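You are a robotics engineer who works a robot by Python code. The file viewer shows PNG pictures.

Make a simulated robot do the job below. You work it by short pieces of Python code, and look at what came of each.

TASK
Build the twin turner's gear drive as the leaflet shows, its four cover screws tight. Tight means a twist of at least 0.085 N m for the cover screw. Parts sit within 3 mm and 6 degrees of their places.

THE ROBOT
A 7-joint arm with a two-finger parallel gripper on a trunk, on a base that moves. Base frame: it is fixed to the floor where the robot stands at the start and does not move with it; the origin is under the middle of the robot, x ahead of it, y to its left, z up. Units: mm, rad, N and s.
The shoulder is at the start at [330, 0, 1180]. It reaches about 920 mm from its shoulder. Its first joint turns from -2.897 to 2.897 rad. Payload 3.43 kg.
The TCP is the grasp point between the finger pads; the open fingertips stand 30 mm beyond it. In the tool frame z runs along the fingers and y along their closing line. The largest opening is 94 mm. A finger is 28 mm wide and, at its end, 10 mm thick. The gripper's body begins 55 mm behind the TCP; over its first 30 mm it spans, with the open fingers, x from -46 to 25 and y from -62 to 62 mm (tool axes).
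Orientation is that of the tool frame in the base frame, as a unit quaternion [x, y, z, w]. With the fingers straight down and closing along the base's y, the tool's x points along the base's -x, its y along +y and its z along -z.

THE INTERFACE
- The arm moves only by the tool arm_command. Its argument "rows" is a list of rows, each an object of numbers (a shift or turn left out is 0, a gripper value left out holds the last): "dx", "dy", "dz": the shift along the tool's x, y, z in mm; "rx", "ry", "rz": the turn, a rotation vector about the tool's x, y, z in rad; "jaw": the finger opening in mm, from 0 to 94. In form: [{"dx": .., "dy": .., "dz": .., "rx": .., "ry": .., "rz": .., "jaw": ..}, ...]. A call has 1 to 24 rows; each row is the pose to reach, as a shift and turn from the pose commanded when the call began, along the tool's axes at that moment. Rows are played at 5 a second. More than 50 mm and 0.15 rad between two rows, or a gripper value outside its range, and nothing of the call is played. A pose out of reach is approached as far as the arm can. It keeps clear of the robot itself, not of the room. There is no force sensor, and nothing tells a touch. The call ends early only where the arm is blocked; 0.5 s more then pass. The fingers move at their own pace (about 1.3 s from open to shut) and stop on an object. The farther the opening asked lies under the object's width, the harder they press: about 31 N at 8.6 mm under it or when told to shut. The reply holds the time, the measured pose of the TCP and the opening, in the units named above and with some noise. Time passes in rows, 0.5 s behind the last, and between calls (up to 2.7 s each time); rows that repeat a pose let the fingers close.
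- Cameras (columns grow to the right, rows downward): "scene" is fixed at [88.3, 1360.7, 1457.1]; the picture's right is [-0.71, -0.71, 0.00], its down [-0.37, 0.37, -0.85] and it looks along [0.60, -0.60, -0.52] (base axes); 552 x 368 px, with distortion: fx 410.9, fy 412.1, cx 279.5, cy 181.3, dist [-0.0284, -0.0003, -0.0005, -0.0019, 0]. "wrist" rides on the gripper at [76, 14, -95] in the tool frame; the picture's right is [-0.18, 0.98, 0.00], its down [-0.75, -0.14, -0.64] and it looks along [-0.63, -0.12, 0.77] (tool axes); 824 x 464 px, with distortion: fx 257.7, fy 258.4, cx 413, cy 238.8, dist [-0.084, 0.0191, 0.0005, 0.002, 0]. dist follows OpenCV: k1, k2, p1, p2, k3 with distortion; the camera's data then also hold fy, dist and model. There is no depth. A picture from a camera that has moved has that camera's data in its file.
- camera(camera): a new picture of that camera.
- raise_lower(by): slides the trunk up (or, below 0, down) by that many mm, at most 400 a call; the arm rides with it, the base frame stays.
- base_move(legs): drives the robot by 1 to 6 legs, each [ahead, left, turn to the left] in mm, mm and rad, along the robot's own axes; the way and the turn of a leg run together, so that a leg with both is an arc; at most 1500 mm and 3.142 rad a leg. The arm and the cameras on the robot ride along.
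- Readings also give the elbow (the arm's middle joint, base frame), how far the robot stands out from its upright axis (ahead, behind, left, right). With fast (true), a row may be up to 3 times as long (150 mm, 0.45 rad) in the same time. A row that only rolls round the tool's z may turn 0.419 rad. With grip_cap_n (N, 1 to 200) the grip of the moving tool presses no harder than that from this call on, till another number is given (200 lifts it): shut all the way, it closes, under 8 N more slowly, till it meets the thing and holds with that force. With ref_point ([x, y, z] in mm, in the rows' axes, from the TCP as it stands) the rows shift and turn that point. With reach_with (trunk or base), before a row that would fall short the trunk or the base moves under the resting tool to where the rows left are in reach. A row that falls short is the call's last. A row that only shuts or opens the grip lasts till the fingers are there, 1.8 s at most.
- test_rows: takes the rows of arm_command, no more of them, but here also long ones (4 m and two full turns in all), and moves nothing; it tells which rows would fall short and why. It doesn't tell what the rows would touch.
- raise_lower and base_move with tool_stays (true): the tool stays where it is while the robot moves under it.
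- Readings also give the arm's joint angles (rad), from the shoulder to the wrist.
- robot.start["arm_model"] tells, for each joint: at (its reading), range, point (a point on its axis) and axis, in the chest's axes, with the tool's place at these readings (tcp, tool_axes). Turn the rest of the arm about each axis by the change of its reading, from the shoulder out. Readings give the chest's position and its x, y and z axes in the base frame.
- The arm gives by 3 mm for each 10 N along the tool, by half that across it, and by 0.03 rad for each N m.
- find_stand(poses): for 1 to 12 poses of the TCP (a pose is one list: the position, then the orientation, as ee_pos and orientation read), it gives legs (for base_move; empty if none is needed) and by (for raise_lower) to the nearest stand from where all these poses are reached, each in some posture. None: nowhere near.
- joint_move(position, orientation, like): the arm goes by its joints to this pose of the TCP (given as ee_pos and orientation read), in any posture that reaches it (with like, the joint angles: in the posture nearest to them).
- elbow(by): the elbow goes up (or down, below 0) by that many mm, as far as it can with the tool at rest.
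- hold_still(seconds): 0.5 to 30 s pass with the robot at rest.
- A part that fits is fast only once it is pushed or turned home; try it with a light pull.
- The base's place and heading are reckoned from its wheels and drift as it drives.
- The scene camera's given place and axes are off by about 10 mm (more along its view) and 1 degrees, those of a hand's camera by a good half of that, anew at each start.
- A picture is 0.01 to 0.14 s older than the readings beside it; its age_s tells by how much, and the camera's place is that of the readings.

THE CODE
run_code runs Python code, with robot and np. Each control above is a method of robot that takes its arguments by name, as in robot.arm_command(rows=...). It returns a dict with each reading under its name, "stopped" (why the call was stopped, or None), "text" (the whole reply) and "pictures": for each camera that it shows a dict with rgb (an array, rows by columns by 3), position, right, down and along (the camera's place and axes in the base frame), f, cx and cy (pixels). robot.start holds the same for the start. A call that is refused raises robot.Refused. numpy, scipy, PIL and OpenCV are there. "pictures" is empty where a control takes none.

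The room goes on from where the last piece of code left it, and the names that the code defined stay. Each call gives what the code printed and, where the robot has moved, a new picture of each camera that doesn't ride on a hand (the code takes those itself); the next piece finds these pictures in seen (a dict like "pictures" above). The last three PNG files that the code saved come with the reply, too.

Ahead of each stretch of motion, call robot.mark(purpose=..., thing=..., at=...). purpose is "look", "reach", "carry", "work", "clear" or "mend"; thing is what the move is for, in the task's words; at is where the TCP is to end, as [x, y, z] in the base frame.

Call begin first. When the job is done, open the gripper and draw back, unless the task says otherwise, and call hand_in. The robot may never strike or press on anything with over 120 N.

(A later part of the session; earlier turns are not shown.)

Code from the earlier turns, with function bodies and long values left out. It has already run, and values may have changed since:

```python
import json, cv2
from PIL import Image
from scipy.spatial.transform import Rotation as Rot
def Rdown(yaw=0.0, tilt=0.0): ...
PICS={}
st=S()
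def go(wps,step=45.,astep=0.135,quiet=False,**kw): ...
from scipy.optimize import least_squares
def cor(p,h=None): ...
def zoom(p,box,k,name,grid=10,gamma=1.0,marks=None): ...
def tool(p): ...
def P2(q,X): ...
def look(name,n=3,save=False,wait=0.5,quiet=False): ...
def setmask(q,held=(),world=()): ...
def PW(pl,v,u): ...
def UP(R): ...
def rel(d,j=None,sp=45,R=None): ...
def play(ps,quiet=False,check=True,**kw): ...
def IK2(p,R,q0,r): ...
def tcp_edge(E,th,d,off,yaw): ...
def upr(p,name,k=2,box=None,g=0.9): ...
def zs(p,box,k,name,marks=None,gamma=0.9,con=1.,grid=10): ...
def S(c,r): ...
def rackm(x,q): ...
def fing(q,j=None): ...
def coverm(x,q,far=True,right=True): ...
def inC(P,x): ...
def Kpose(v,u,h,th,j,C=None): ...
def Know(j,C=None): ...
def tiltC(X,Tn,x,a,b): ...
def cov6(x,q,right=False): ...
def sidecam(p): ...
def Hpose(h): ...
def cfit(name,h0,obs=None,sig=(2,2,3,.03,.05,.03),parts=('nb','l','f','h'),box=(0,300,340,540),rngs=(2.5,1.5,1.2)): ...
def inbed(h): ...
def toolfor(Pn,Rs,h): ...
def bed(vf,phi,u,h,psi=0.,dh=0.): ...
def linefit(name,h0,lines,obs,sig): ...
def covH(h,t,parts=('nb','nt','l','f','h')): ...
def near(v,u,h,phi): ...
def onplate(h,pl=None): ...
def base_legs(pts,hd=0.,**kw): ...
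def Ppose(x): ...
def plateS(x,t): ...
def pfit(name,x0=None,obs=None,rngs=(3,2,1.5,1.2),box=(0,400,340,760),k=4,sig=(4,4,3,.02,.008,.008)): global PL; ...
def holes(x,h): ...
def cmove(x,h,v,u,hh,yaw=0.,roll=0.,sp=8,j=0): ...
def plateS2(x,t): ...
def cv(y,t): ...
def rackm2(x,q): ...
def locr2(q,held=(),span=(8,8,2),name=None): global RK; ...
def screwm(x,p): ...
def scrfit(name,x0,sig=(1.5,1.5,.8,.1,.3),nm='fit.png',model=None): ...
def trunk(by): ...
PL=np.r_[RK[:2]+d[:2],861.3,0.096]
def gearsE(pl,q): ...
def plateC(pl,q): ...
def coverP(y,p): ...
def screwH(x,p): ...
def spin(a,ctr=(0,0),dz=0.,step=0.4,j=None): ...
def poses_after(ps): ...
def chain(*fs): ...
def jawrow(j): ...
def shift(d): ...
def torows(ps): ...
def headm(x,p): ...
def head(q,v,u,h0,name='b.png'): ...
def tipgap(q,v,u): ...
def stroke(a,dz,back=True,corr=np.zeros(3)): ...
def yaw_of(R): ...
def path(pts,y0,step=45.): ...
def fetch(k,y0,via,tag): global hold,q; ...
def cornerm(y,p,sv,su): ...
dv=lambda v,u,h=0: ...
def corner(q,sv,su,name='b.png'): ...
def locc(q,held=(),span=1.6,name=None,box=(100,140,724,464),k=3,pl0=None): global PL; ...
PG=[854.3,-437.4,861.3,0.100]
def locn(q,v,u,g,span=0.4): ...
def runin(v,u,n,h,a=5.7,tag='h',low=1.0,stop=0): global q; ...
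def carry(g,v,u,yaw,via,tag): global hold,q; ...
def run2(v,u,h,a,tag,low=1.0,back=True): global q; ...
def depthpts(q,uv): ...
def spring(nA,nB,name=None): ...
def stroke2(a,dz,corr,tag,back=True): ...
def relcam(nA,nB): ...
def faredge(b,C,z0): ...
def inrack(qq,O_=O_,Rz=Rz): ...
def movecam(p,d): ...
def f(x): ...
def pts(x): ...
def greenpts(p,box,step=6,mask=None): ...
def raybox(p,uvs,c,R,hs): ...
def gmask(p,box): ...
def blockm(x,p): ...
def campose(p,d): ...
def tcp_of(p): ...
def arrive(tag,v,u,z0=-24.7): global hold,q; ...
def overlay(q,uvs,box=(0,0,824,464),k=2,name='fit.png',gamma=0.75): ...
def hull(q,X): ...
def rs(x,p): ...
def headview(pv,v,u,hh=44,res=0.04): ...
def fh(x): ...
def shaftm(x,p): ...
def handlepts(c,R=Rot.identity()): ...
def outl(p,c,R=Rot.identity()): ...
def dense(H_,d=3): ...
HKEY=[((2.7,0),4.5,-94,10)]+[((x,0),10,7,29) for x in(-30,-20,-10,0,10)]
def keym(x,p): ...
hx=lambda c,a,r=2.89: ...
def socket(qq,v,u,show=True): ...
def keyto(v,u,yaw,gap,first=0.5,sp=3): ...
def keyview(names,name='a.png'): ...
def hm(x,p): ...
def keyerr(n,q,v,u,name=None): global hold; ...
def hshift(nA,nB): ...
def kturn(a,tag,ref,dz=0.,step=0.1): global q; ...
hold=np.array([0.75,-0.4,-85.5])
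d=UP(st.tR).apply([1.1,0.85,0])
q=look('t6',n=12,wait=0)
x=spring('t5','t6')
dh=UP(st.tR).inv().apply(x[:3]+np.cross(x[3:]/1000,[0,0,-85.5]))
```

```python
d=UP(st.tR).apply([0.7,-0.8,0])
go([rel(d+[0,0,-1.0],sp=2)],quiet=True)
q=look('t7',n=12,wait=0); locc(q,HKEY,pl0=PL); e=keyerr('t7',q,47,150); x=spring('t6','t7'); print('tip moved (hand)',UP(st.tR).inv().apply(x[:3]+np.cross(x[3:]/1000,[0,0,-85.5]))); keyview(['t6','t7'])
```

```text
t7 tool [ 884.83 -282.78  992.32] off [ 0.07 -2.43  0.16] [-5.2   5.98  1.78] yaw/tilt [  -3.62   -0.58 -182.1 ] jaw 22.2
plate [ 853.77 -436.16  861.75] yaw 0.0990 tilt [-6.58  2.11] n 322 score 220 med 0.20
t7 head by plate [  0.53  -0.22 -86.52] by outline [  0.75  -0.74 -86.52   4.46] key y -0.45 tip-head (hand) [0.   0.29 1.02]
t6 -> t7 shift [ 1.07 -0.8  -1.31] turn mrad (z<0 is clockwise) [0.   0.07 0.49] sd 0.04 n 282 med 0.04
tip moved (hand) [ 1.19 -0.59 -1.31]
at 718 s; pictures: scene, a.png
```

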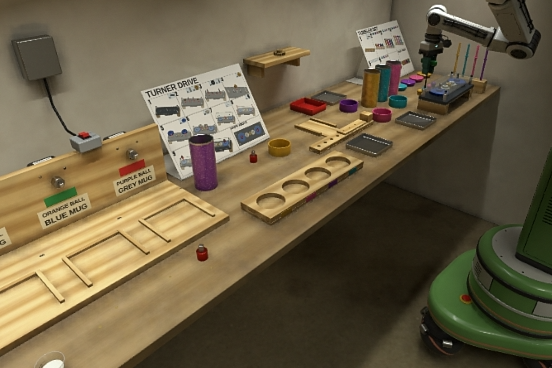

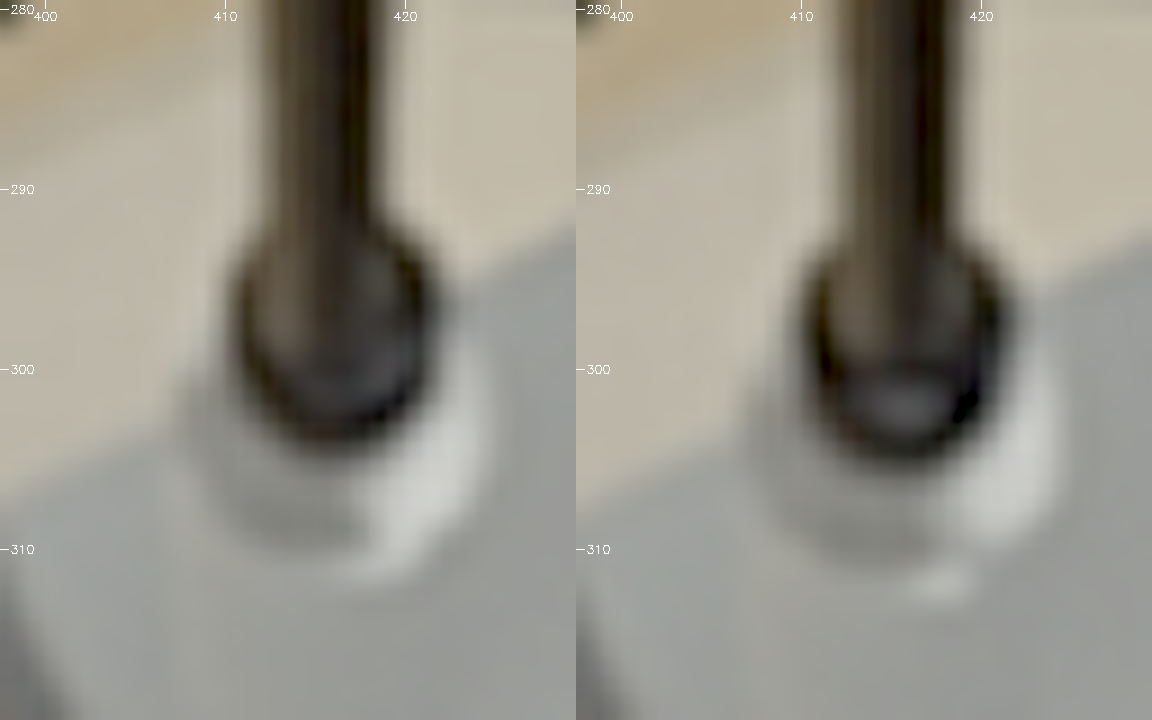

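```python
robot.mark(purpose='work',thing='cover screw',at=[float(st.tp[0]),float(st.tp[1]),float(st.tp[2]-4)])
d=UP(st.tR).apply([-0.2,-0.25,0])
go([rel(d+[0,0,-3.8],sp=1.0)],quiet=True)
q=look('t8',n=12,wait=0); locc(q,HKEY,pl0=PL); e=keyerr('t8',q,47,150); x=spring('t7','t8'); print('tip moved (hand)',UP(st.tR).inv().apply(x[:3]+np.cross(x[3:]/1000,[0,0,-85.5]))); keyview(['t7','t8'])
```

```text
t8 tool [ 885.15 -283.05  988.19] off [ 0.63 -2.49 -0.17] [-3.74  5.79  1.68] yaw/tilt [  -2.15   -0.63 -182.2 ] jaw 22.2
plate [ 853.98 -436.39  861.25] yaw 0.0991 tilt [-4.62  1.86] n 336 score 230 med 0.20
t8 head by plate [  0.4    0.03 -82.94] by outline [  0.43  -0.48 -82.94   4.46] key y -0.23 tip-head (hand) [ 0.32  0.24 -2.56]
t7 -> t8 shift [ 0.12 -0.39 -3.72] turn mrad (z<0 is clockwise) [ 0.62  0.15 -0.19] sd 0.03 n 277 med 0.04
tip moved (hand) [ 0.16 -0.31 -3.72]
at 719 s; pictures: scene, a.png
```

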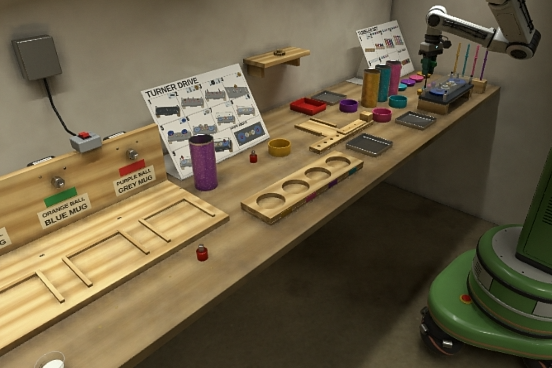

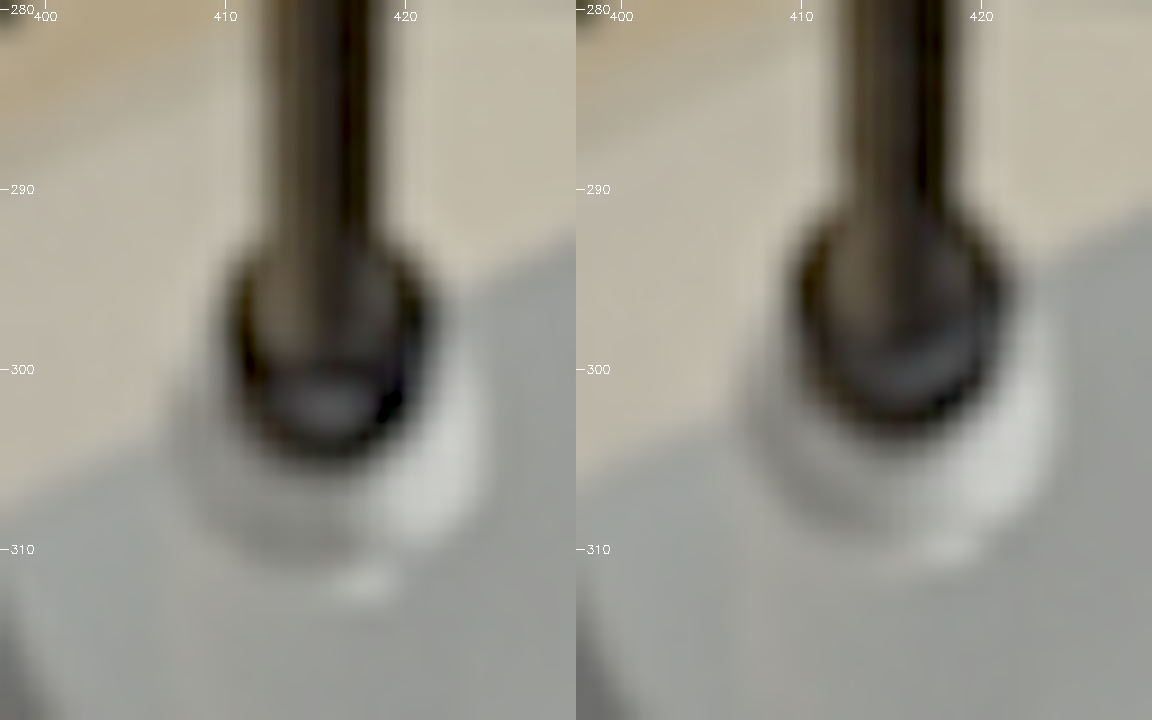

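```python
def hpos(n):
    a=PICS[n]['rgb'][::-1,::-1].astype(np.float32)[238:290,385:490]; s=(a[...,1]-np.maximum(a[...,0],a[...,2]))/(a.sum(2)+30)
    w=np.clip((s-0.04)/0.04,0,1); ys,xs=np.mgrid[238:290,385:490]; w[:,:12]=0
    return np.array([(w*xs).sum()/w.sum(),238+w[:,38:58].sum(0).mean()])
def hshift(a,b): return hpos(b)-hpos(a)
print([hshift('t2',n) for n in('t3','t4','t5','t6','t8')])
kturn(0.15,'t9','t8',dz=-1.2,step=0.075)
kturn(0.12,'t10','t8',step=0.06) if st.r['grip_width']<22.8 else None
```

```text
[array([ 0.13, -0.87]), array([-0.97, -1.19]), array([ 1.07, -1.84]), array([ 0.96, -1.86]), array([ 1.19, -1.82])]
plate [ 854.86 -435.27  861.6 ] yaw 0.0989 tilt [-9.39  3.61] n 311 score 222 med 0.20
t9 jaw 22.2 head in hand [  0.19   0.04 -82.6 ] handle px [ 0.02 -0.07] yaw on plate less commanded 4.7 mrad
plate [ 856.79 -434.33  860.43] yaw 0.0999 tilt [-12.56   4.63] n 291 score 217 med 0.20
t10 jaw 22.2 head in hand [  0.39  -0.2  -83.2 ] handle px [0.31 0.  ] yaw on plate less commanded 7.6 mrad
at 721 s; pictures: scene
```

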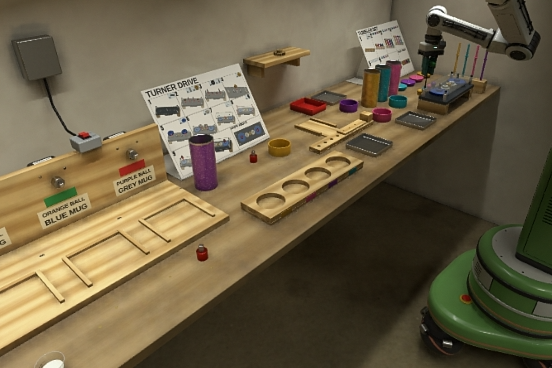

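```python
for i in range(3):
    kturn(0.12,'t%d'%(11+i),'t8',step=0.06)
    if st.r['grip_width']>22.7 or abs(hshift('t8','t%d'%(11+i))[0])>2.5: break
last='t%d'%(11+i)
Image.fromarray(np.hstack([zoom(n,(385,190,480,320),6,None,gamma=0.6) for n in('t8','t10',last)])).save('a.png')
```

```text
plate [ 856.32 -434.87  860.1 ] yaw 0.0891 tilt [-2.8   3.96] n 144 score 75 med 0.37
t11 jaw 22.2 head in hand [  1.81   2.76 -83.76] handle px [0.29 0.03] yaw on plate less commanded 18.8 mrad
plate [ 854.71 -435.1   862.05] yaw 0.0870 tilt [3.05 1.07] n 136 score 64 med 0.42
t12 jaw 22.2 head in hand [  1.45   3.69 -81.16] handle px [-0.01  0.18] yaw on plate less commanded 21.7 mrad
plate [ 855.11 -436.1   859.54] yaw 0.1016 tilt [-6.76  0.49] n 211 score 153 med 0.20
t13 jaw 22.2 head in hand [  0.01  -0.35 -82.32] handle px [-0.13  0.12] yaw on plate less commanded 9.3 mrad
at 723 s; pictures: scene, a.png
```

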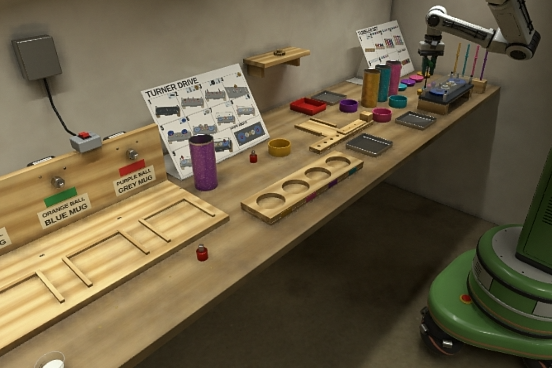

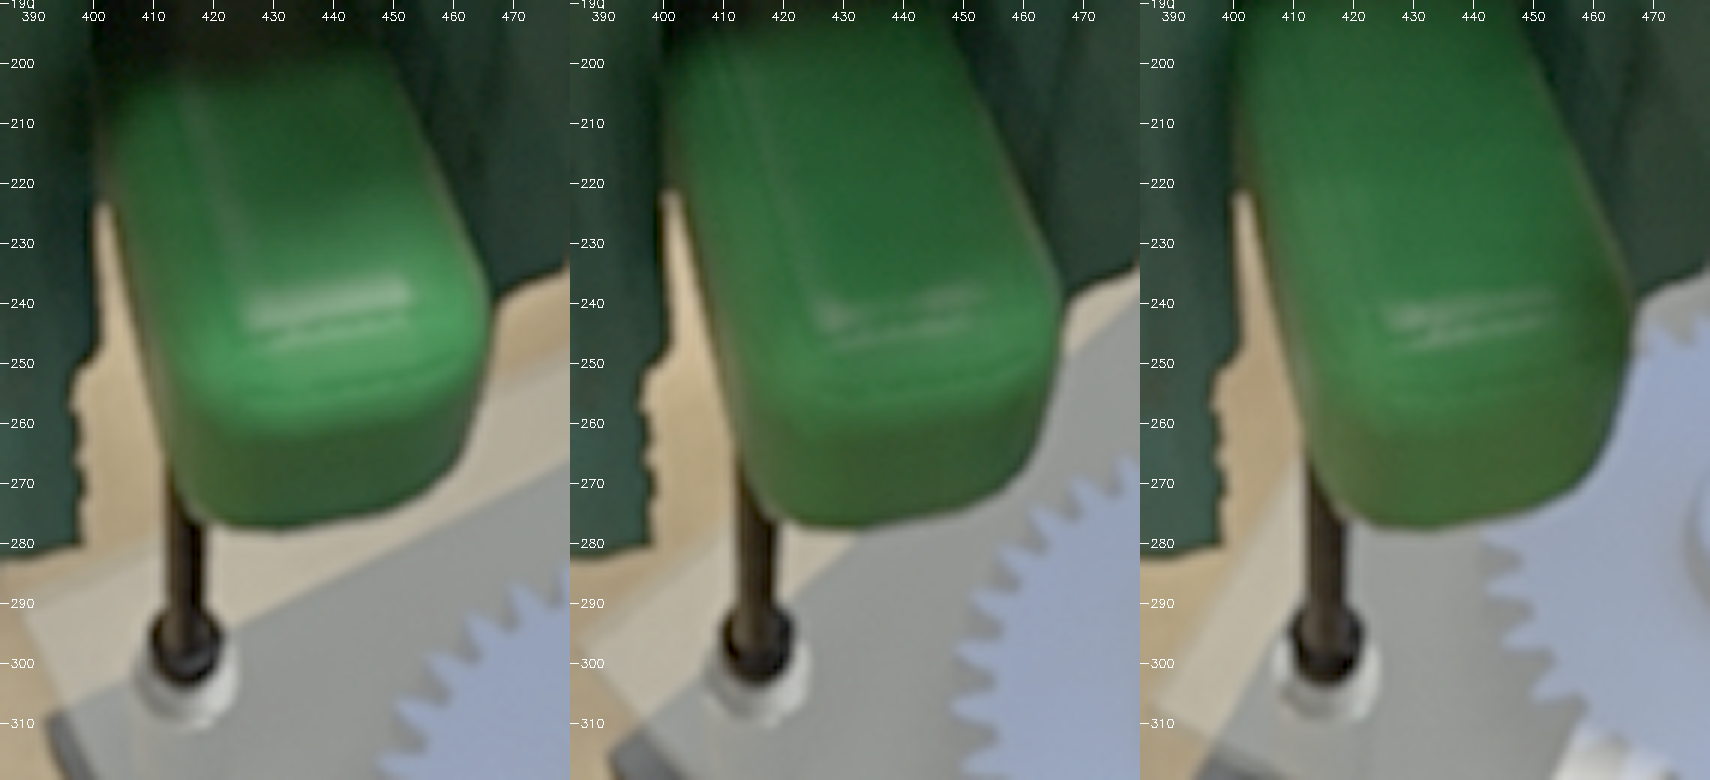

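```python
def kturn(a,tag,ref,dz=0.,step=0.1):
    global q
    play(spin(a,hold[:2],dz=dz,step=step),quiet=True); q=look(tag,n=8,quiet=True,wait=0); hs=hshift(ref,tag)
    print(tag,'yaw %.2f'%yaw_of(st.R),'jaw %.1f'%st.r['grip_width'],'handle px',hs,'read yaw less commanded %.1f'%(st.oR.as_rotvec()[2]*1000),'off',st.op)
    return st.r['grip_width']>PICS[ref]['jaw']+0.6 or abs(hs[0])>2.5
for i in range(14,20):
    last='t%d'%i
    if kturn(0.15,last,'t8',step=0.075): break
Image.fromarray(np.hstack([zoom(n,(385,190,480,320),6,None,gamma=0.6) for n in('t13','t%d'%(i-1),last)])).save('a.png')
```

```text
t14 yaw -0.96 jaw 22.3 handle px [ 0.05 -0.12] read yaw less commanded 7.1 off [ 1.33 -2.59 -0.27]
t15 yaw -1.11 jaw 22.3 handle px [ 0.07 -0.36] read yaw less commanded 8.9 off [ 1.2  -1.19 -0.95]
t16 yaw -1.26 jaw 22.4 handle px [ 0.59 -0.54] read yaw less commanded 7.3 off [ 1.89 -1.62  0.15]
t17 yaw -1.41 jaw 22.6 handle px [ 1.4 -0.3] read yaw less commanded 7.7 off [ 2.01 -1.91 -0.92]
t18 yaw -1.56 jaw 22.7 handle px [ 1.95 -0.44] read yaw less commanded 11.2 off [ 1.43 -0.5   0.94]
t19 yaw -1.71 jaw 23.0 handle px [ 4.21 -0.54] read yaw less commanded 15.8 off [ 1.94 -1.46  0.21]
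at 728 s; pictures: scene, a.png
```

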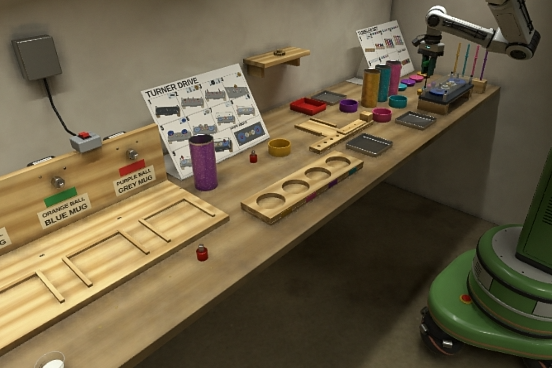

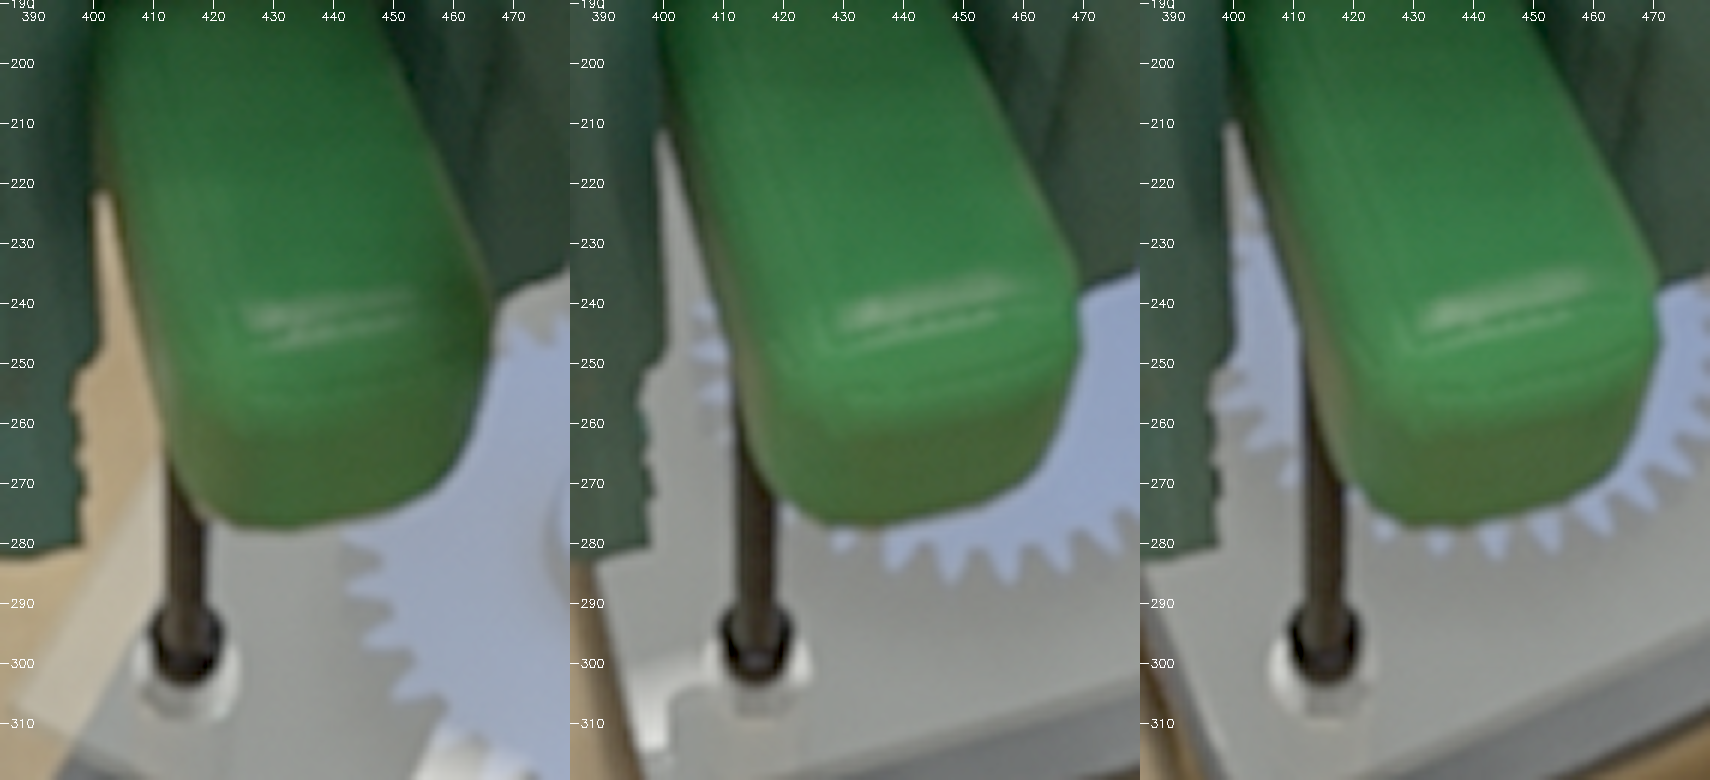

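```python
play(spin(-0.09,hold[:2],step=0.045),quiet=True); q=look('t20',n=10,quiet=True,wait=0); print('jaw',st.r['grip_width'],hshift('t8','t20'),st.oR.as_rotvec()*1000)
def spring2(nA,nB):
    "as spring, for bigger turns: the second picture is first warped back by the read turn"
    a,b=cor(nA),cor(nB); ys,xs=np.mgrid[0:464:8,0:824:8]; uv=np.c_[xs.ravel(),ys.ravel()].astype(float)
    mk=np.minimum(setmask(dict(a),HKEY)['mask'],setmask(dict(b),HKEY)['mask']); mk=cv2.erode(mk,np.ones((15,15),np.uint8))
    def G(p):
        g=cv2.cvtColor(p['rgb'],cv2.COLOR_RGB2GRAY).astype(np.float32); g=np.log(g+12); g=g-cv2.GaussianBlur(g,(0,0),10); return np.clip(128+g*150,0,255).astype(np.uint8)
    ga,gb=G(a),G(b); p0=cv2.goodFeaturesToTrack(ga,500,0.01,6,mask=mk,blockSize=7); X=depthpts(a,p0[:,0].astype(float)); pg=P2(b,X).astype(np.float32)[:,None].copy()
    p1,s,er=cv2.calcOpticalFlowPyrLK(ga,gb,p0,pg.copy(),winSize=(11,11),maxLevel=1,criteria=(3,60,1e-3),flags=cv2.OPTFLOW_USE_INITIAL_FLOW)
    ok=(s[:,0]==1)&(np.linalg.norm(p1-pg,axis=2)[:,0]<6)&(er[:,0]<12); u0=p0[ok,0].astype(float); u1=p1[ok,0].astype(float); X=X[ok]; ok2=mk[np.clip(u1[:,1].astype(int),0,463),np.clip(u1[:,0].astype(int),0,823)]>0; u0,u1,X=u0[ok2],u1[ok2],X[ok2]
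    o=a['position']; D=X-o; tp,tR=tool(PICS[nA]); tb,Rb=tool(PICS[nB]); n=len(X)
    def f(x):
        Y=o+D*np.exp(x[6:,None]); Y=Rot.from_rotvec(x[3:6]/1000).inv().apply(Y-tp-x[:3])+tp
        r=(P2(a,Y)-P2(a,X)-(u1-u0))/0.15; m=np.linalg.norm(r,axis=1,keepdims=True)+1e-9
        return np.r_[(r*np.sqrt(np.log1p(m**2))/m).ravel(),x[6:]/0.12]
    import scipy.sparse as sp
    J=sp.lil_matrix((3*n,6+n)); J[:2*n,:6]=1
    for i in range(n): J[2*i,6+i]=J[2*i+1,6+i]=J[2*n+i,6+i]=1
    r=least_squares(f,np.r_[tb-tp,(Rb*tR.inv()).as_rotvec()*1000,np.zeros(n)],jac_sparsity=J,x_scale=np.r_[np.ones(3)*.1,np.ones(3)*.3,np.ones(n)*.1])
    c=(PICS[nB]['cmd'][1]*PICS[nA]['cmd'][1].inv()).as_rotvec()[2]*1000
    print(nA,'->',nB,'shift',r.x[:3].round(2),'turn %.1f, commanded %.1f, lag gained %.1f mrad'%(r.x[5],c,r.x[5]-c),'n',n,'med %.2f'%(np.median(np.abs(r.fun[:2*n]))*.15)); return r.x[:6],r.x[5]-c
tot=0
for i in range(8,20): tot+=spring2('t%d'%i,'t%d'%(i+1))[1]; print('   total %.1f'%tot)
```

```text
jaw 21.9 [-0.66  1.42] [-4.64  2.29  6.95]
t8 -> t9 shift [ 0.51  0.39 -1.27] turn -146.9, commanded -150.0, lag gained 3.1 mrad n 212 med 0.09
   total 3.1
t9 -> t10 shift [ 0.02  0.5  -0.23] turn -116.7, commanded -120.0, lag gained 3.3 mrad n 213 med 0.10
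   total 6.4
t10 -> t11 shift [0.67 0.75 0.12] turn -118.7, commanded -120.0, lag gained 1.3 mrad n 202 med 0.09
   total 7.8
t11 -> t12 shift [0.65 0.87 0.02] turn -117.4, commanded -120.0, lag gained 2.6 mrad n 189 med 0.07
   total 10.3
t12 -> t13 shift [0.38 0.6  0.59] turn -120.8, commanded -120.0, lag gained -0.8 mrad n 267 med 0.11
   total 9.5
t13 -> t14 shift [1.4  0.56 0.79] turn -153.0, commanded -150.0, lag gained -3.0 mrad n 249 med 0.12
   total 6.6
t14 -> t15 shift [1.25 0.82 0.73] turn -146.5, commanded -150.0, lag gained 3.5 mrad n 260 med 0.12
   total 10.1
t15 -> t16 shift [2.2  0.91 0.58] turn -153.1, commanded -150.0, lag gained -3.1 mrad n 165 med 0.09
   total 7.0
t16 -> t17 shift [1.09 0.62 0.51] turn -147.6, commanded -150.0, lag gained 2.4 mrad n 129 med 0.14
   total 9.5
t17 -> t18 shift [ 1.95 -0.16  0.43] turn -145.7, commanded -150.0, lag gained 4.3 mrad n 179 med 0.12
   total 13.8
t18 -> t19 shift [ 0.83 -0.86  0.45] turn -143.5, commanded -150.0, lag gained 6.5 mrad n 231 med 0.12
   total 20.3
t19 -> t20 shift [-0.5   0.01 -0.45] turn 77.8, commanded 90.0, lag gained -12.2 mrad n 358 med 0.12
   total 8.1
at 729 s; pictures: scene
```

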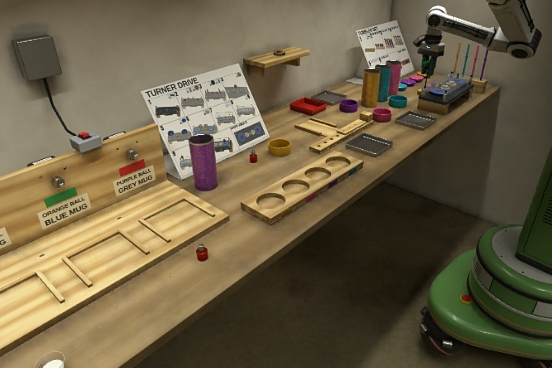

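```python
locc(q,HKEY,pl0=[855,-435.5,861.3,0.1],name='b.png'); keyerr('t20',q,47,150,'c.png')
Image.fromarray(np.hstack([zoom(n,(385,190,480,320),6,None,gamma=0.6) for n in('t8','t20')])).save('a.png')
```

```text
plate [ 855.05 -437.75  859.17] yaw 0.0950 tilt [-0.82  3.96] n 57 score 39 med 0.30
t20 head by plate [  1.15  -1.24 -83.95] by outline [  1.19  -0.6  -83.95   4.53] key y -0.30 tip-head (hand) [-0.44  0.3  -1.55]
at 729 s; pictures: b.png, c.png, a.png
```

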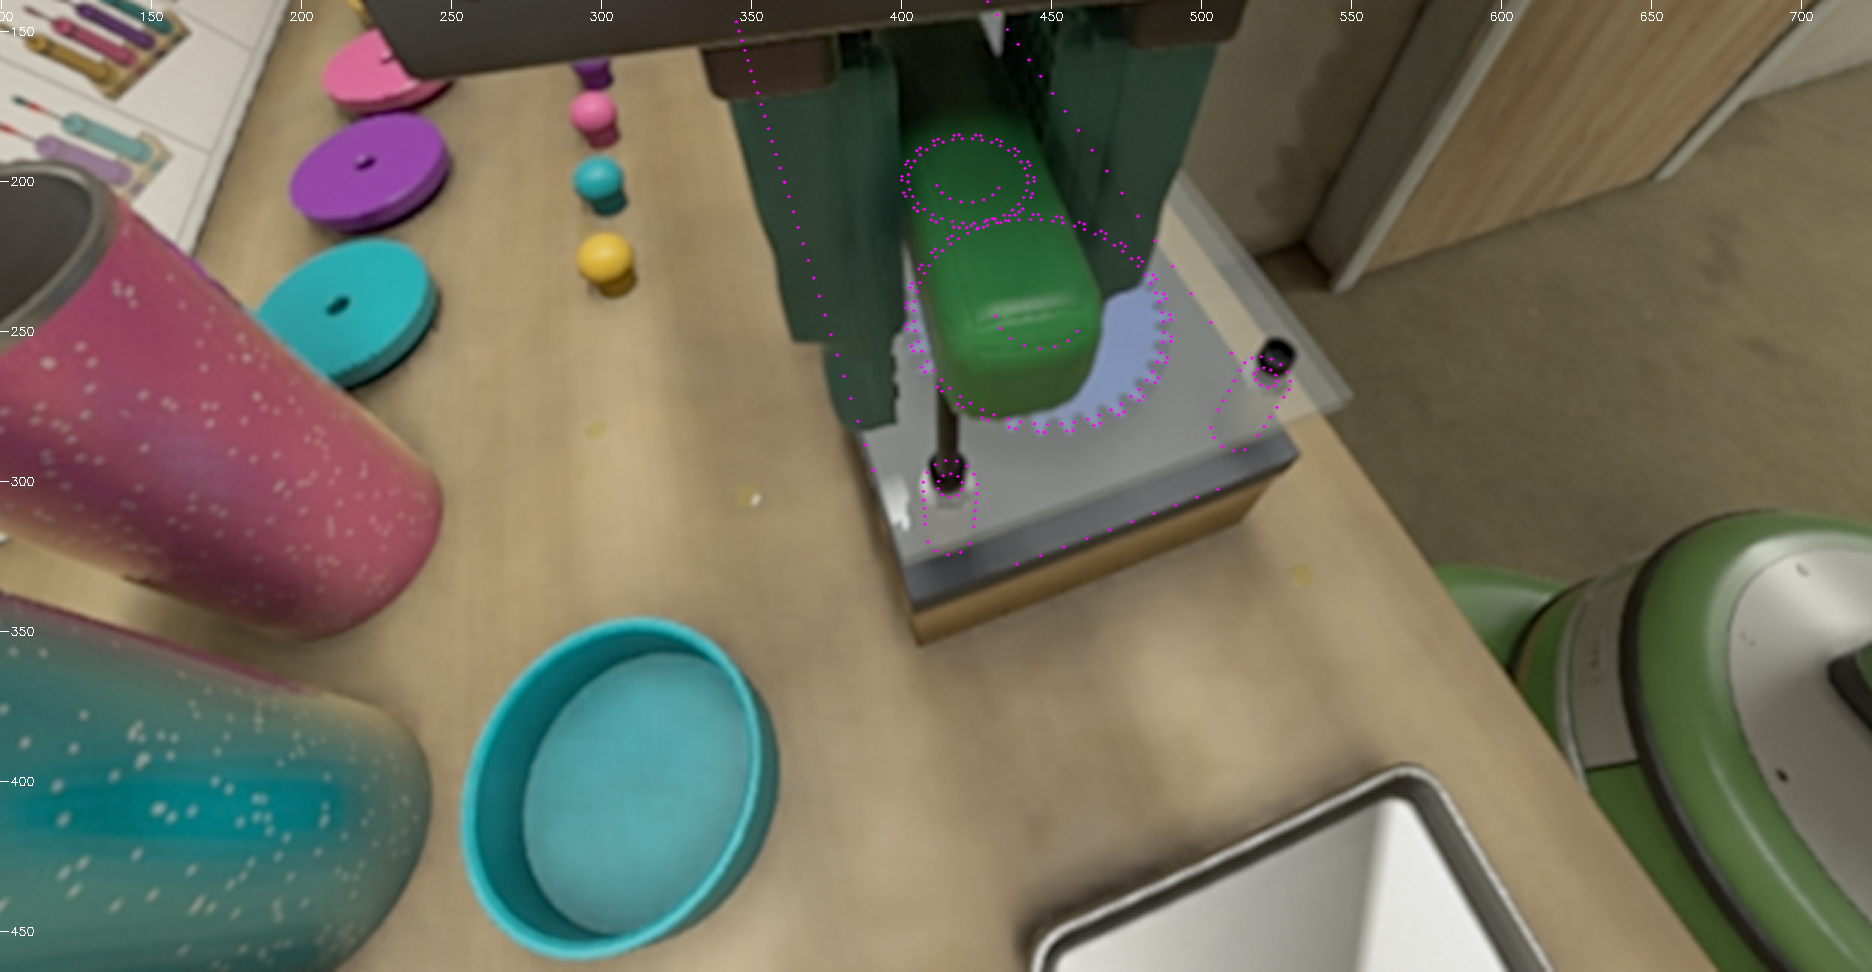

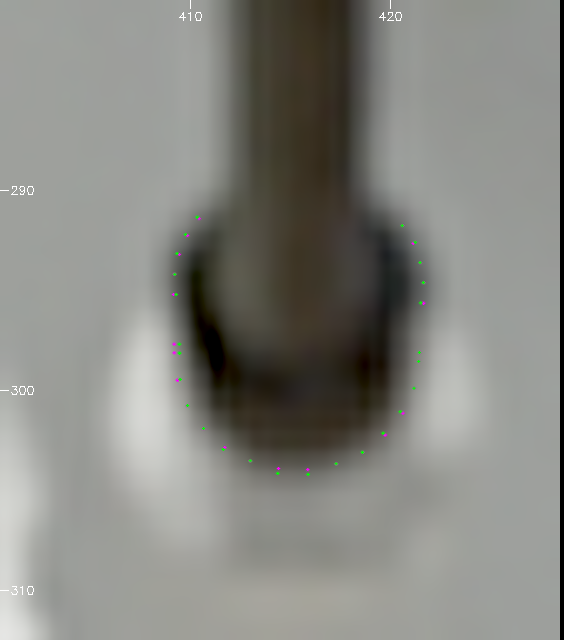

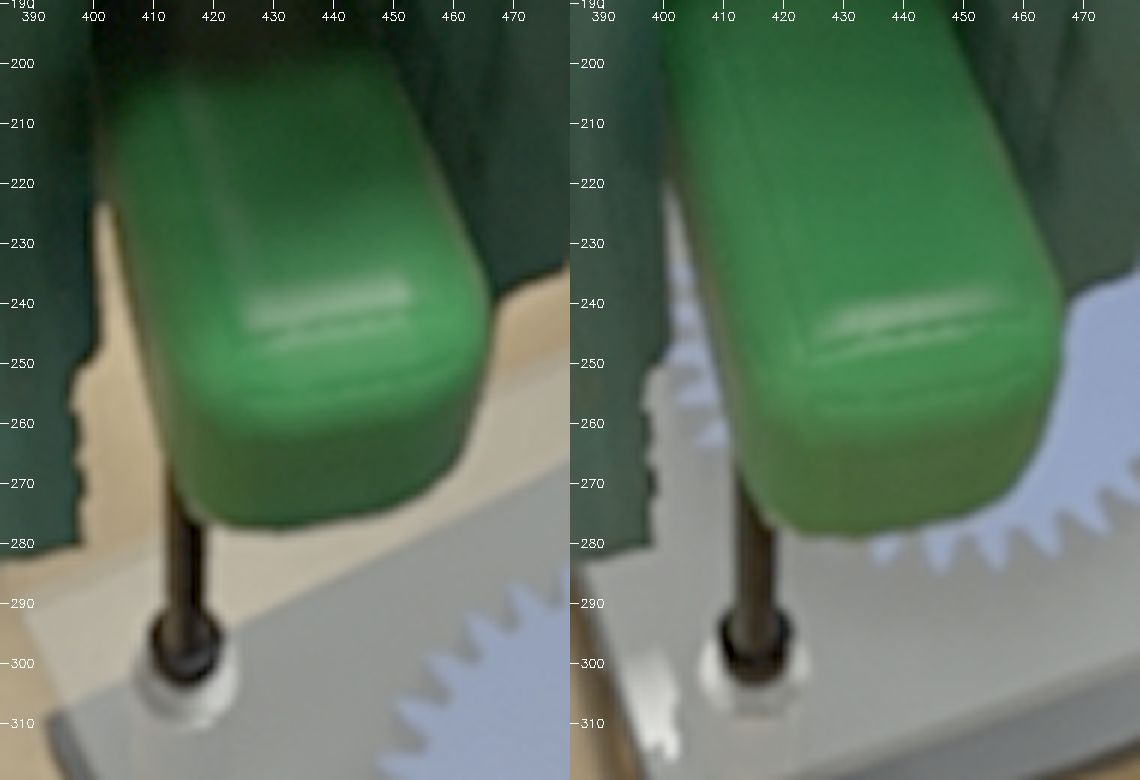

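```python
hold=np.array([0.85,-0.35,-86.0]); VU=(-47,150)
def keyhop(v,u,yaw,gap=6,via=(),up=14):
    P=PW(PG,v,u); T=np.array([P[0],P[1],PG[2]+44+gap])-UP(Rdown(yaw)).apply(hold)
    robot.mark(purpose='carry',thing='hex key',at=[float(a) for a in T])
    p=st.p+st.op; y0=yaw_of(st.oR*st.R); m=(p+T)/2; m[2]=max(p[2]+up,T[2])+4
    pts=[(p+[0,0,5],y0,0,2.5),(p+[0,0,up],y0,0,9)]+(list(via) or [(m,(y0+yaw)/2,0,40)])+[(T+[0,0,5],yaw,0,40),(T,yaw,0,5)]
    play(path(pts,y0))
PG=[855.0,-436.5,861.3,0.100]
keyhop(-47,150,0.1)
q=look('u0',n=12); locc(q,HKEY,pl0=PG,name='b.png'); e=keyerr('u0',q,-47,150,'a.png')
Image.fromarray(np.hstack([socket(q,47,150),socket(q,-47,-150),socket(q,-47,150)])).save('c.png')
```

```text
t 732.6 tcp [ 792.6 -289.5  997.9] err [ 2.62 -0.4   0.69] rerr(mrad) [-2.83  6.39  2.98] jaw 21.9 stop None
  q [-0.84, -0.995, 1.016, 2.525, 0.815, -1.761, 0.223] elbow [455.2, -306.4, 1163.8] base [300.8, -62.6, 0.006] trunk [-580.0, 30.0]
u0 tool [ 791.14 -290.29  997.66] off [ 1.16 -1.19  0.45] [-1.7   3.86  2.69] yaw/tilt [ 3.    1.42 95.74] jaw 21.9
plate [ 853.61 -435.89  862.6 ] yaw 0.1010 tilt [-1.17 -2.54] n 206 score 156 med 0.20
u0 head by plate [  1.03  -1.68 -90.84] by outline [  1.03  -2.07 -90.84   4.46] key y -0.13 tip-head (hand) [-0.18  1.94  4.84]
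at 733 s; pictures: scene, b.png, a.png, c.png
```

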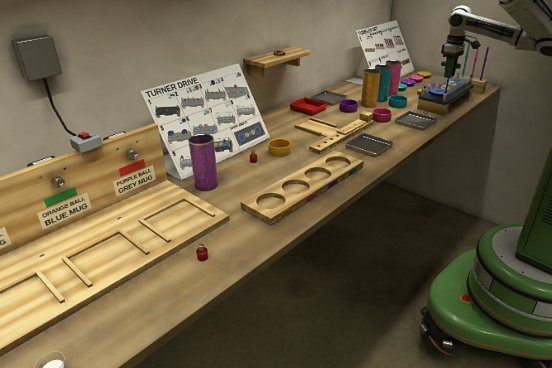

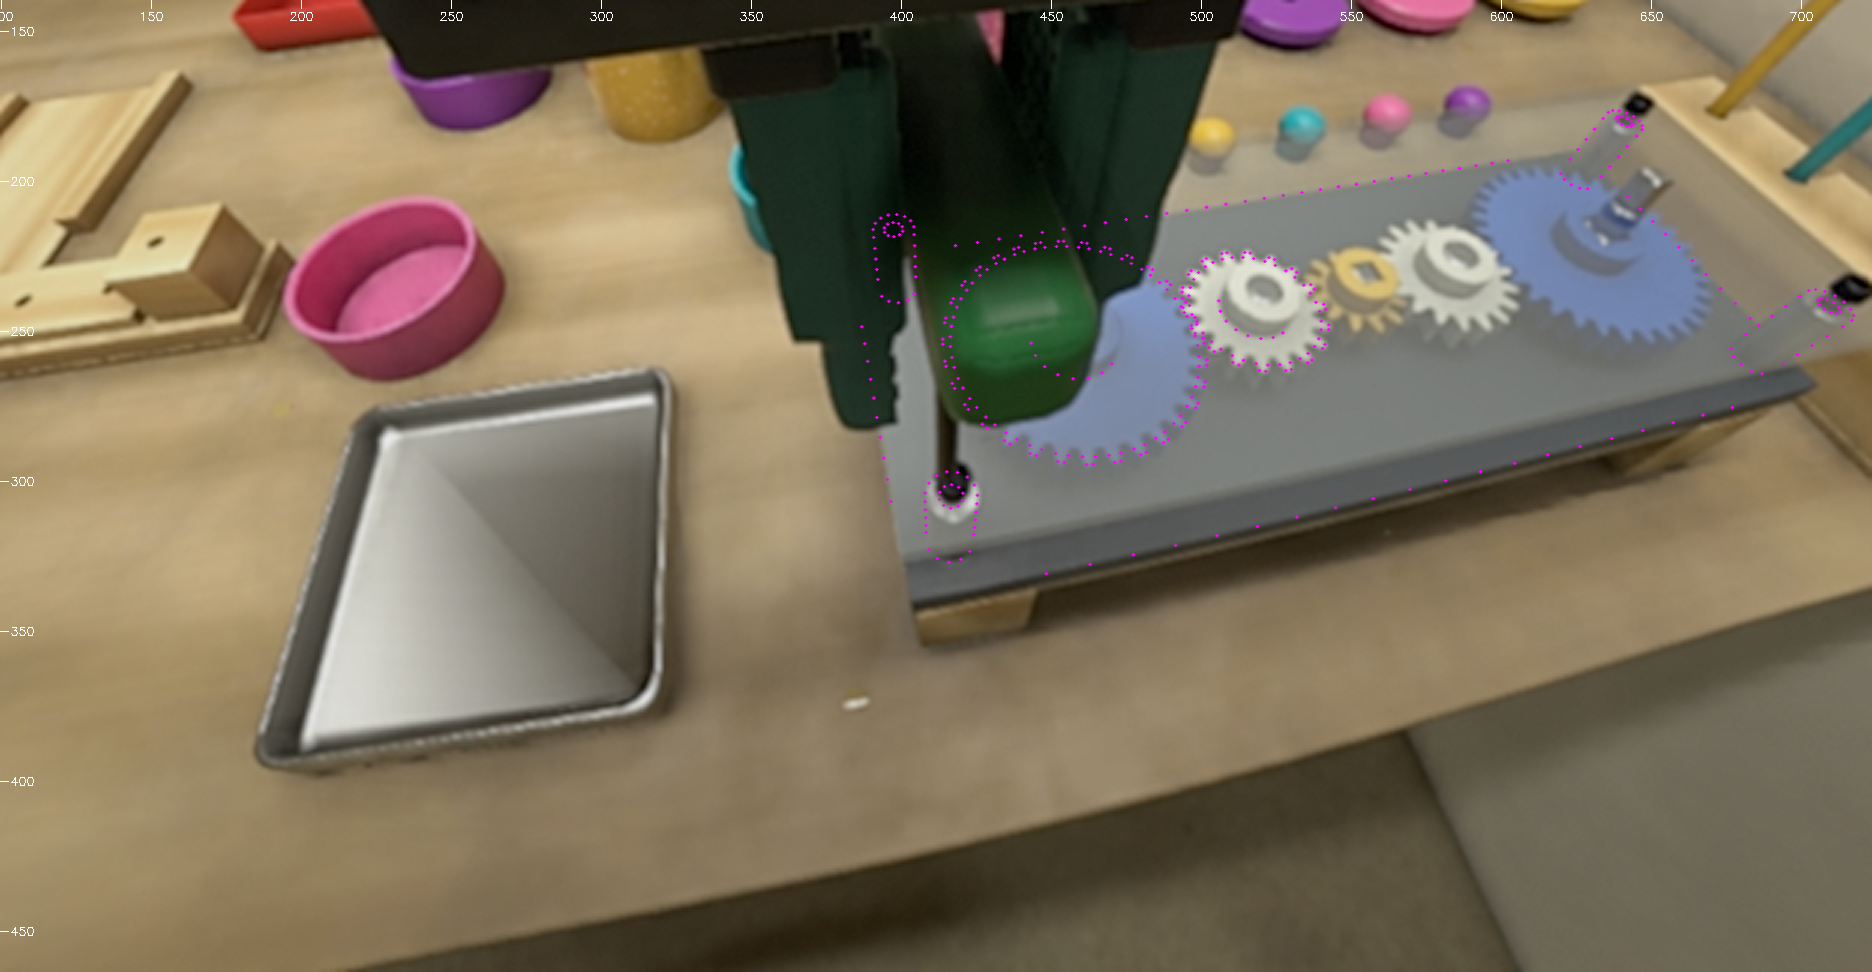

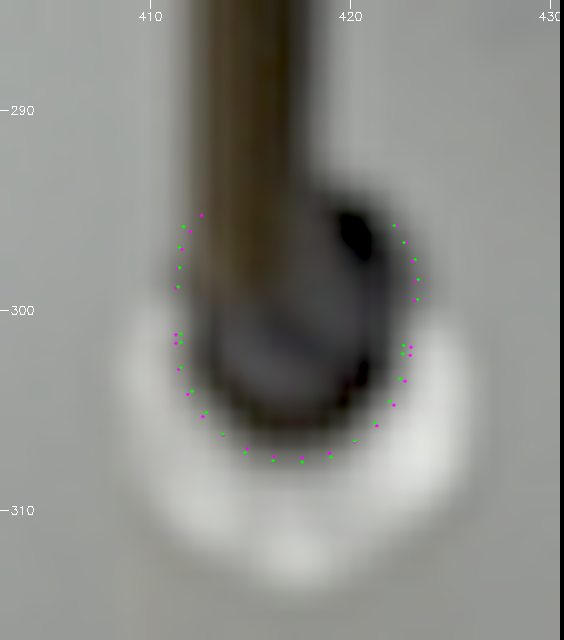

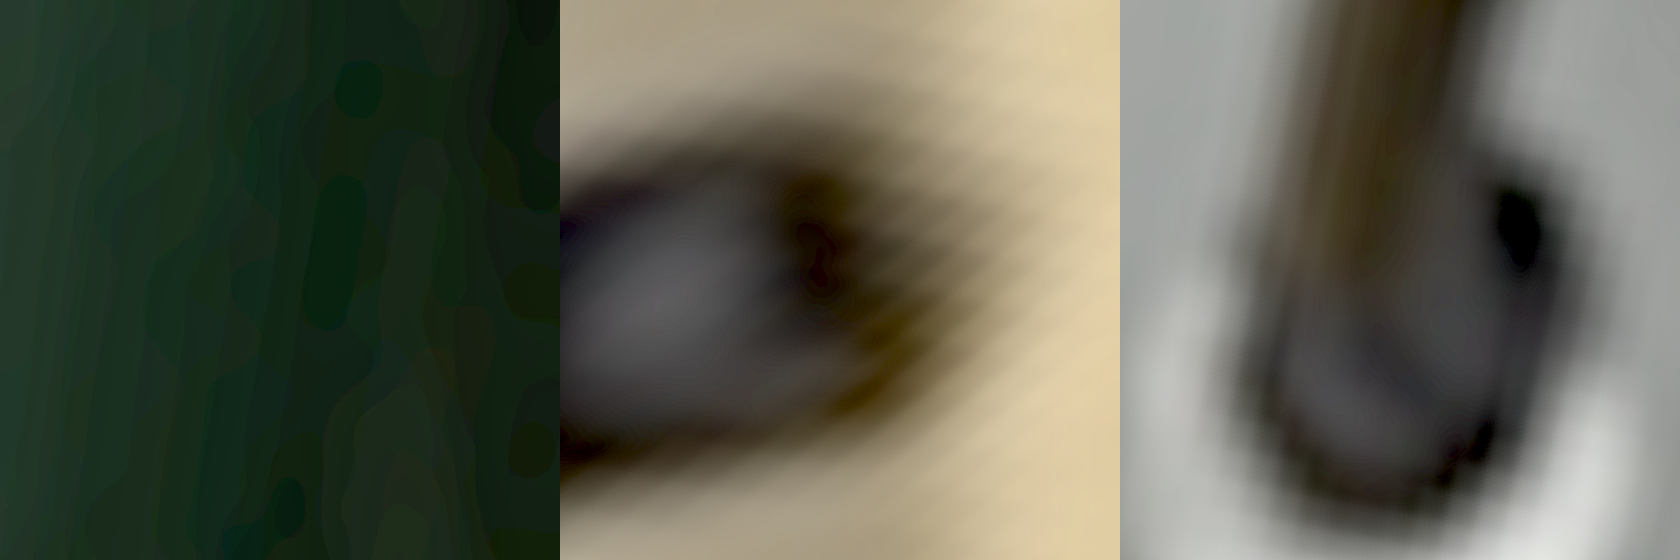

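```python
print(hshift('t8','u0')); hold[2]=-85.5-max(0,hshift('t8','u0')[1])/1.9; print(hold)
go([rel([-e[0],-e[1],-1.8],sp=2.5),rel([-e[0],-e[1],-2.9],sp=2)],quiet=True)
q=look('u1',n=12,wait=0); locc(q,HKEY,pl0=PL); e=keyerr('u1',q,-47,150); keyview(['t7','u0','u1'])
```

```text
[-0.95  3.47]
[  0.85  -0.13 -87.32]
u1 tool [ 790.48 -292.97  994.58] off [ 0.14 -1.97  0.27] [-1.96  2.31  2.03] yaw/tilt [ 2.68 -0.11 95.07] jaw 21.9
plate [ 852.74 -436.88  863.31] yaw 0.1007 tilt [-0.96 -1.34] n 202 score 147 med 0.20
u1 head by plate [  0.66   0.14 -87.16] by outline [  0.68  -0.35 -87.16   4.47] key y -0.13 tip-head (hand) [ 0.17  0.22 -0.17]
at 734 s; pictures: scene, a.png
```

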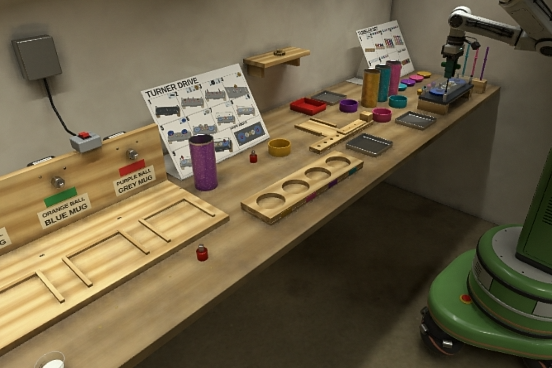

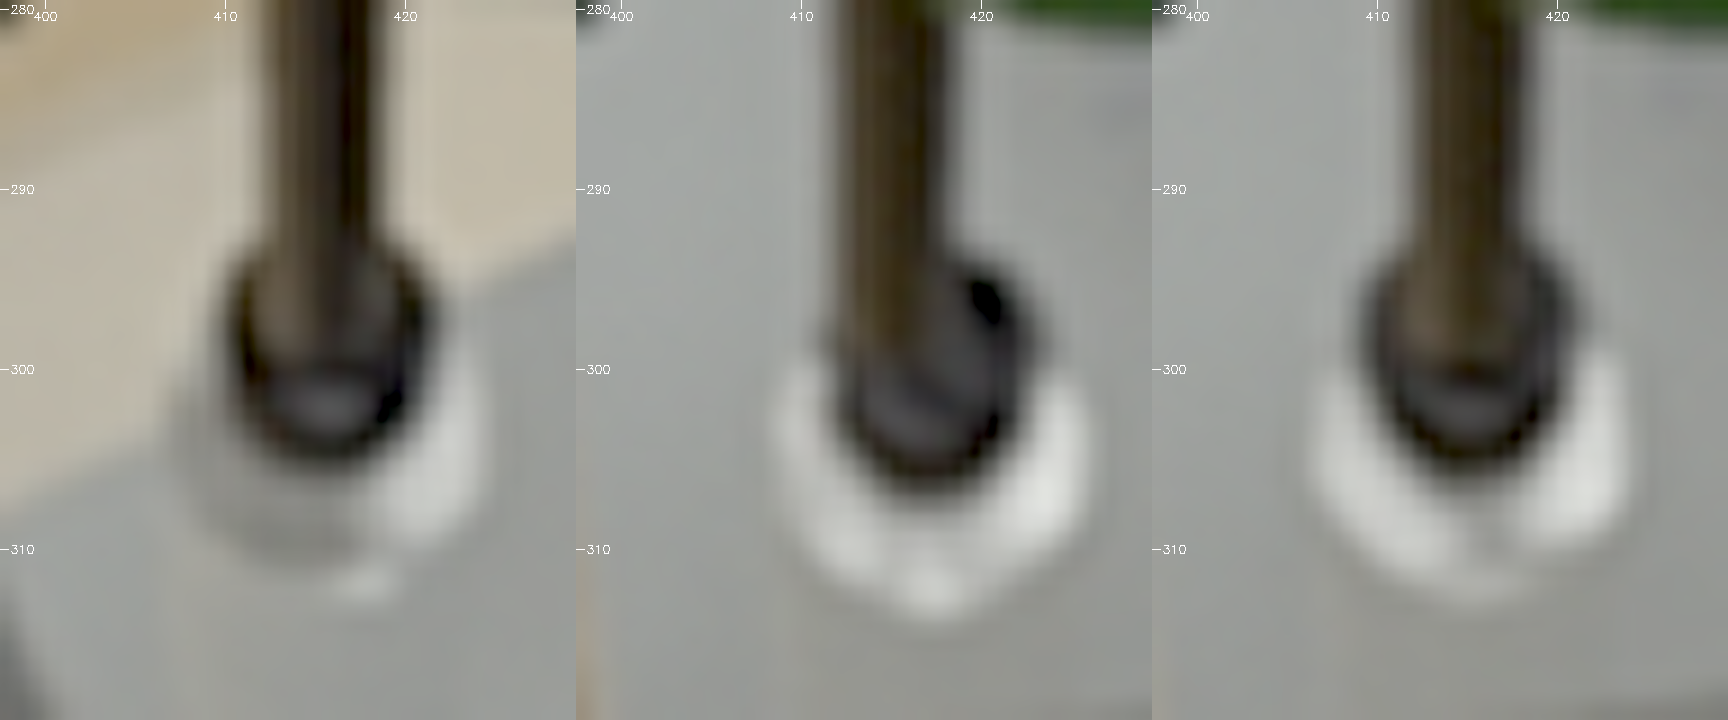

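```python
def keyin(tag,ref,depth=3.6):
    global q,e
    robot.mark(purpose='work',thing='cover screw',at=[float(st.tp[0]),float(st.tp[1]),float(st.tp[2]-depth)])
    go([rel([-e[0]*.7,-e[1]*.7,-depth],sp=1.0)],quiet=True)
    q=look(tag,n=12,wait=0); locc(q,HKEY,pl0=PL); e=keyerr(tag,q,*VU); x=spring(ref,tag); print('handle',hshift(ref,tag)); keyview([ref,tag]); return x[2]
keyin('u2','u1')
```

```text
u2 tool [ 790.9  -293.8   990.31] off [ 0.66 -2.63 -0.4 ] [-2.03  3.26  3.  ] yaw/tilt [ 2.65  0.84 96.04] jaw 21.9
plate [ 853.25 -437.1   862.14] yaw 0.1010 tilt [-1.69  1.41] n 205 score 153 med 0.17
u2 head by plate [  0.37   0.65 -84.27] by outline [  0.37   0.07 -84.27   4.47] key y -0.02 tip-head (hand) [ 0.48 -0.09 -3.06]
u1 -> u2 shift [ 0.15 -0.5  -3.05] turn mrad (z<0 is clockwise) [ 0.88 -2.1   0.25] sd 0.04 n 235 med 0.04
handle [0.06 0.08]
at 735 s; pictures: scene, a.png
```

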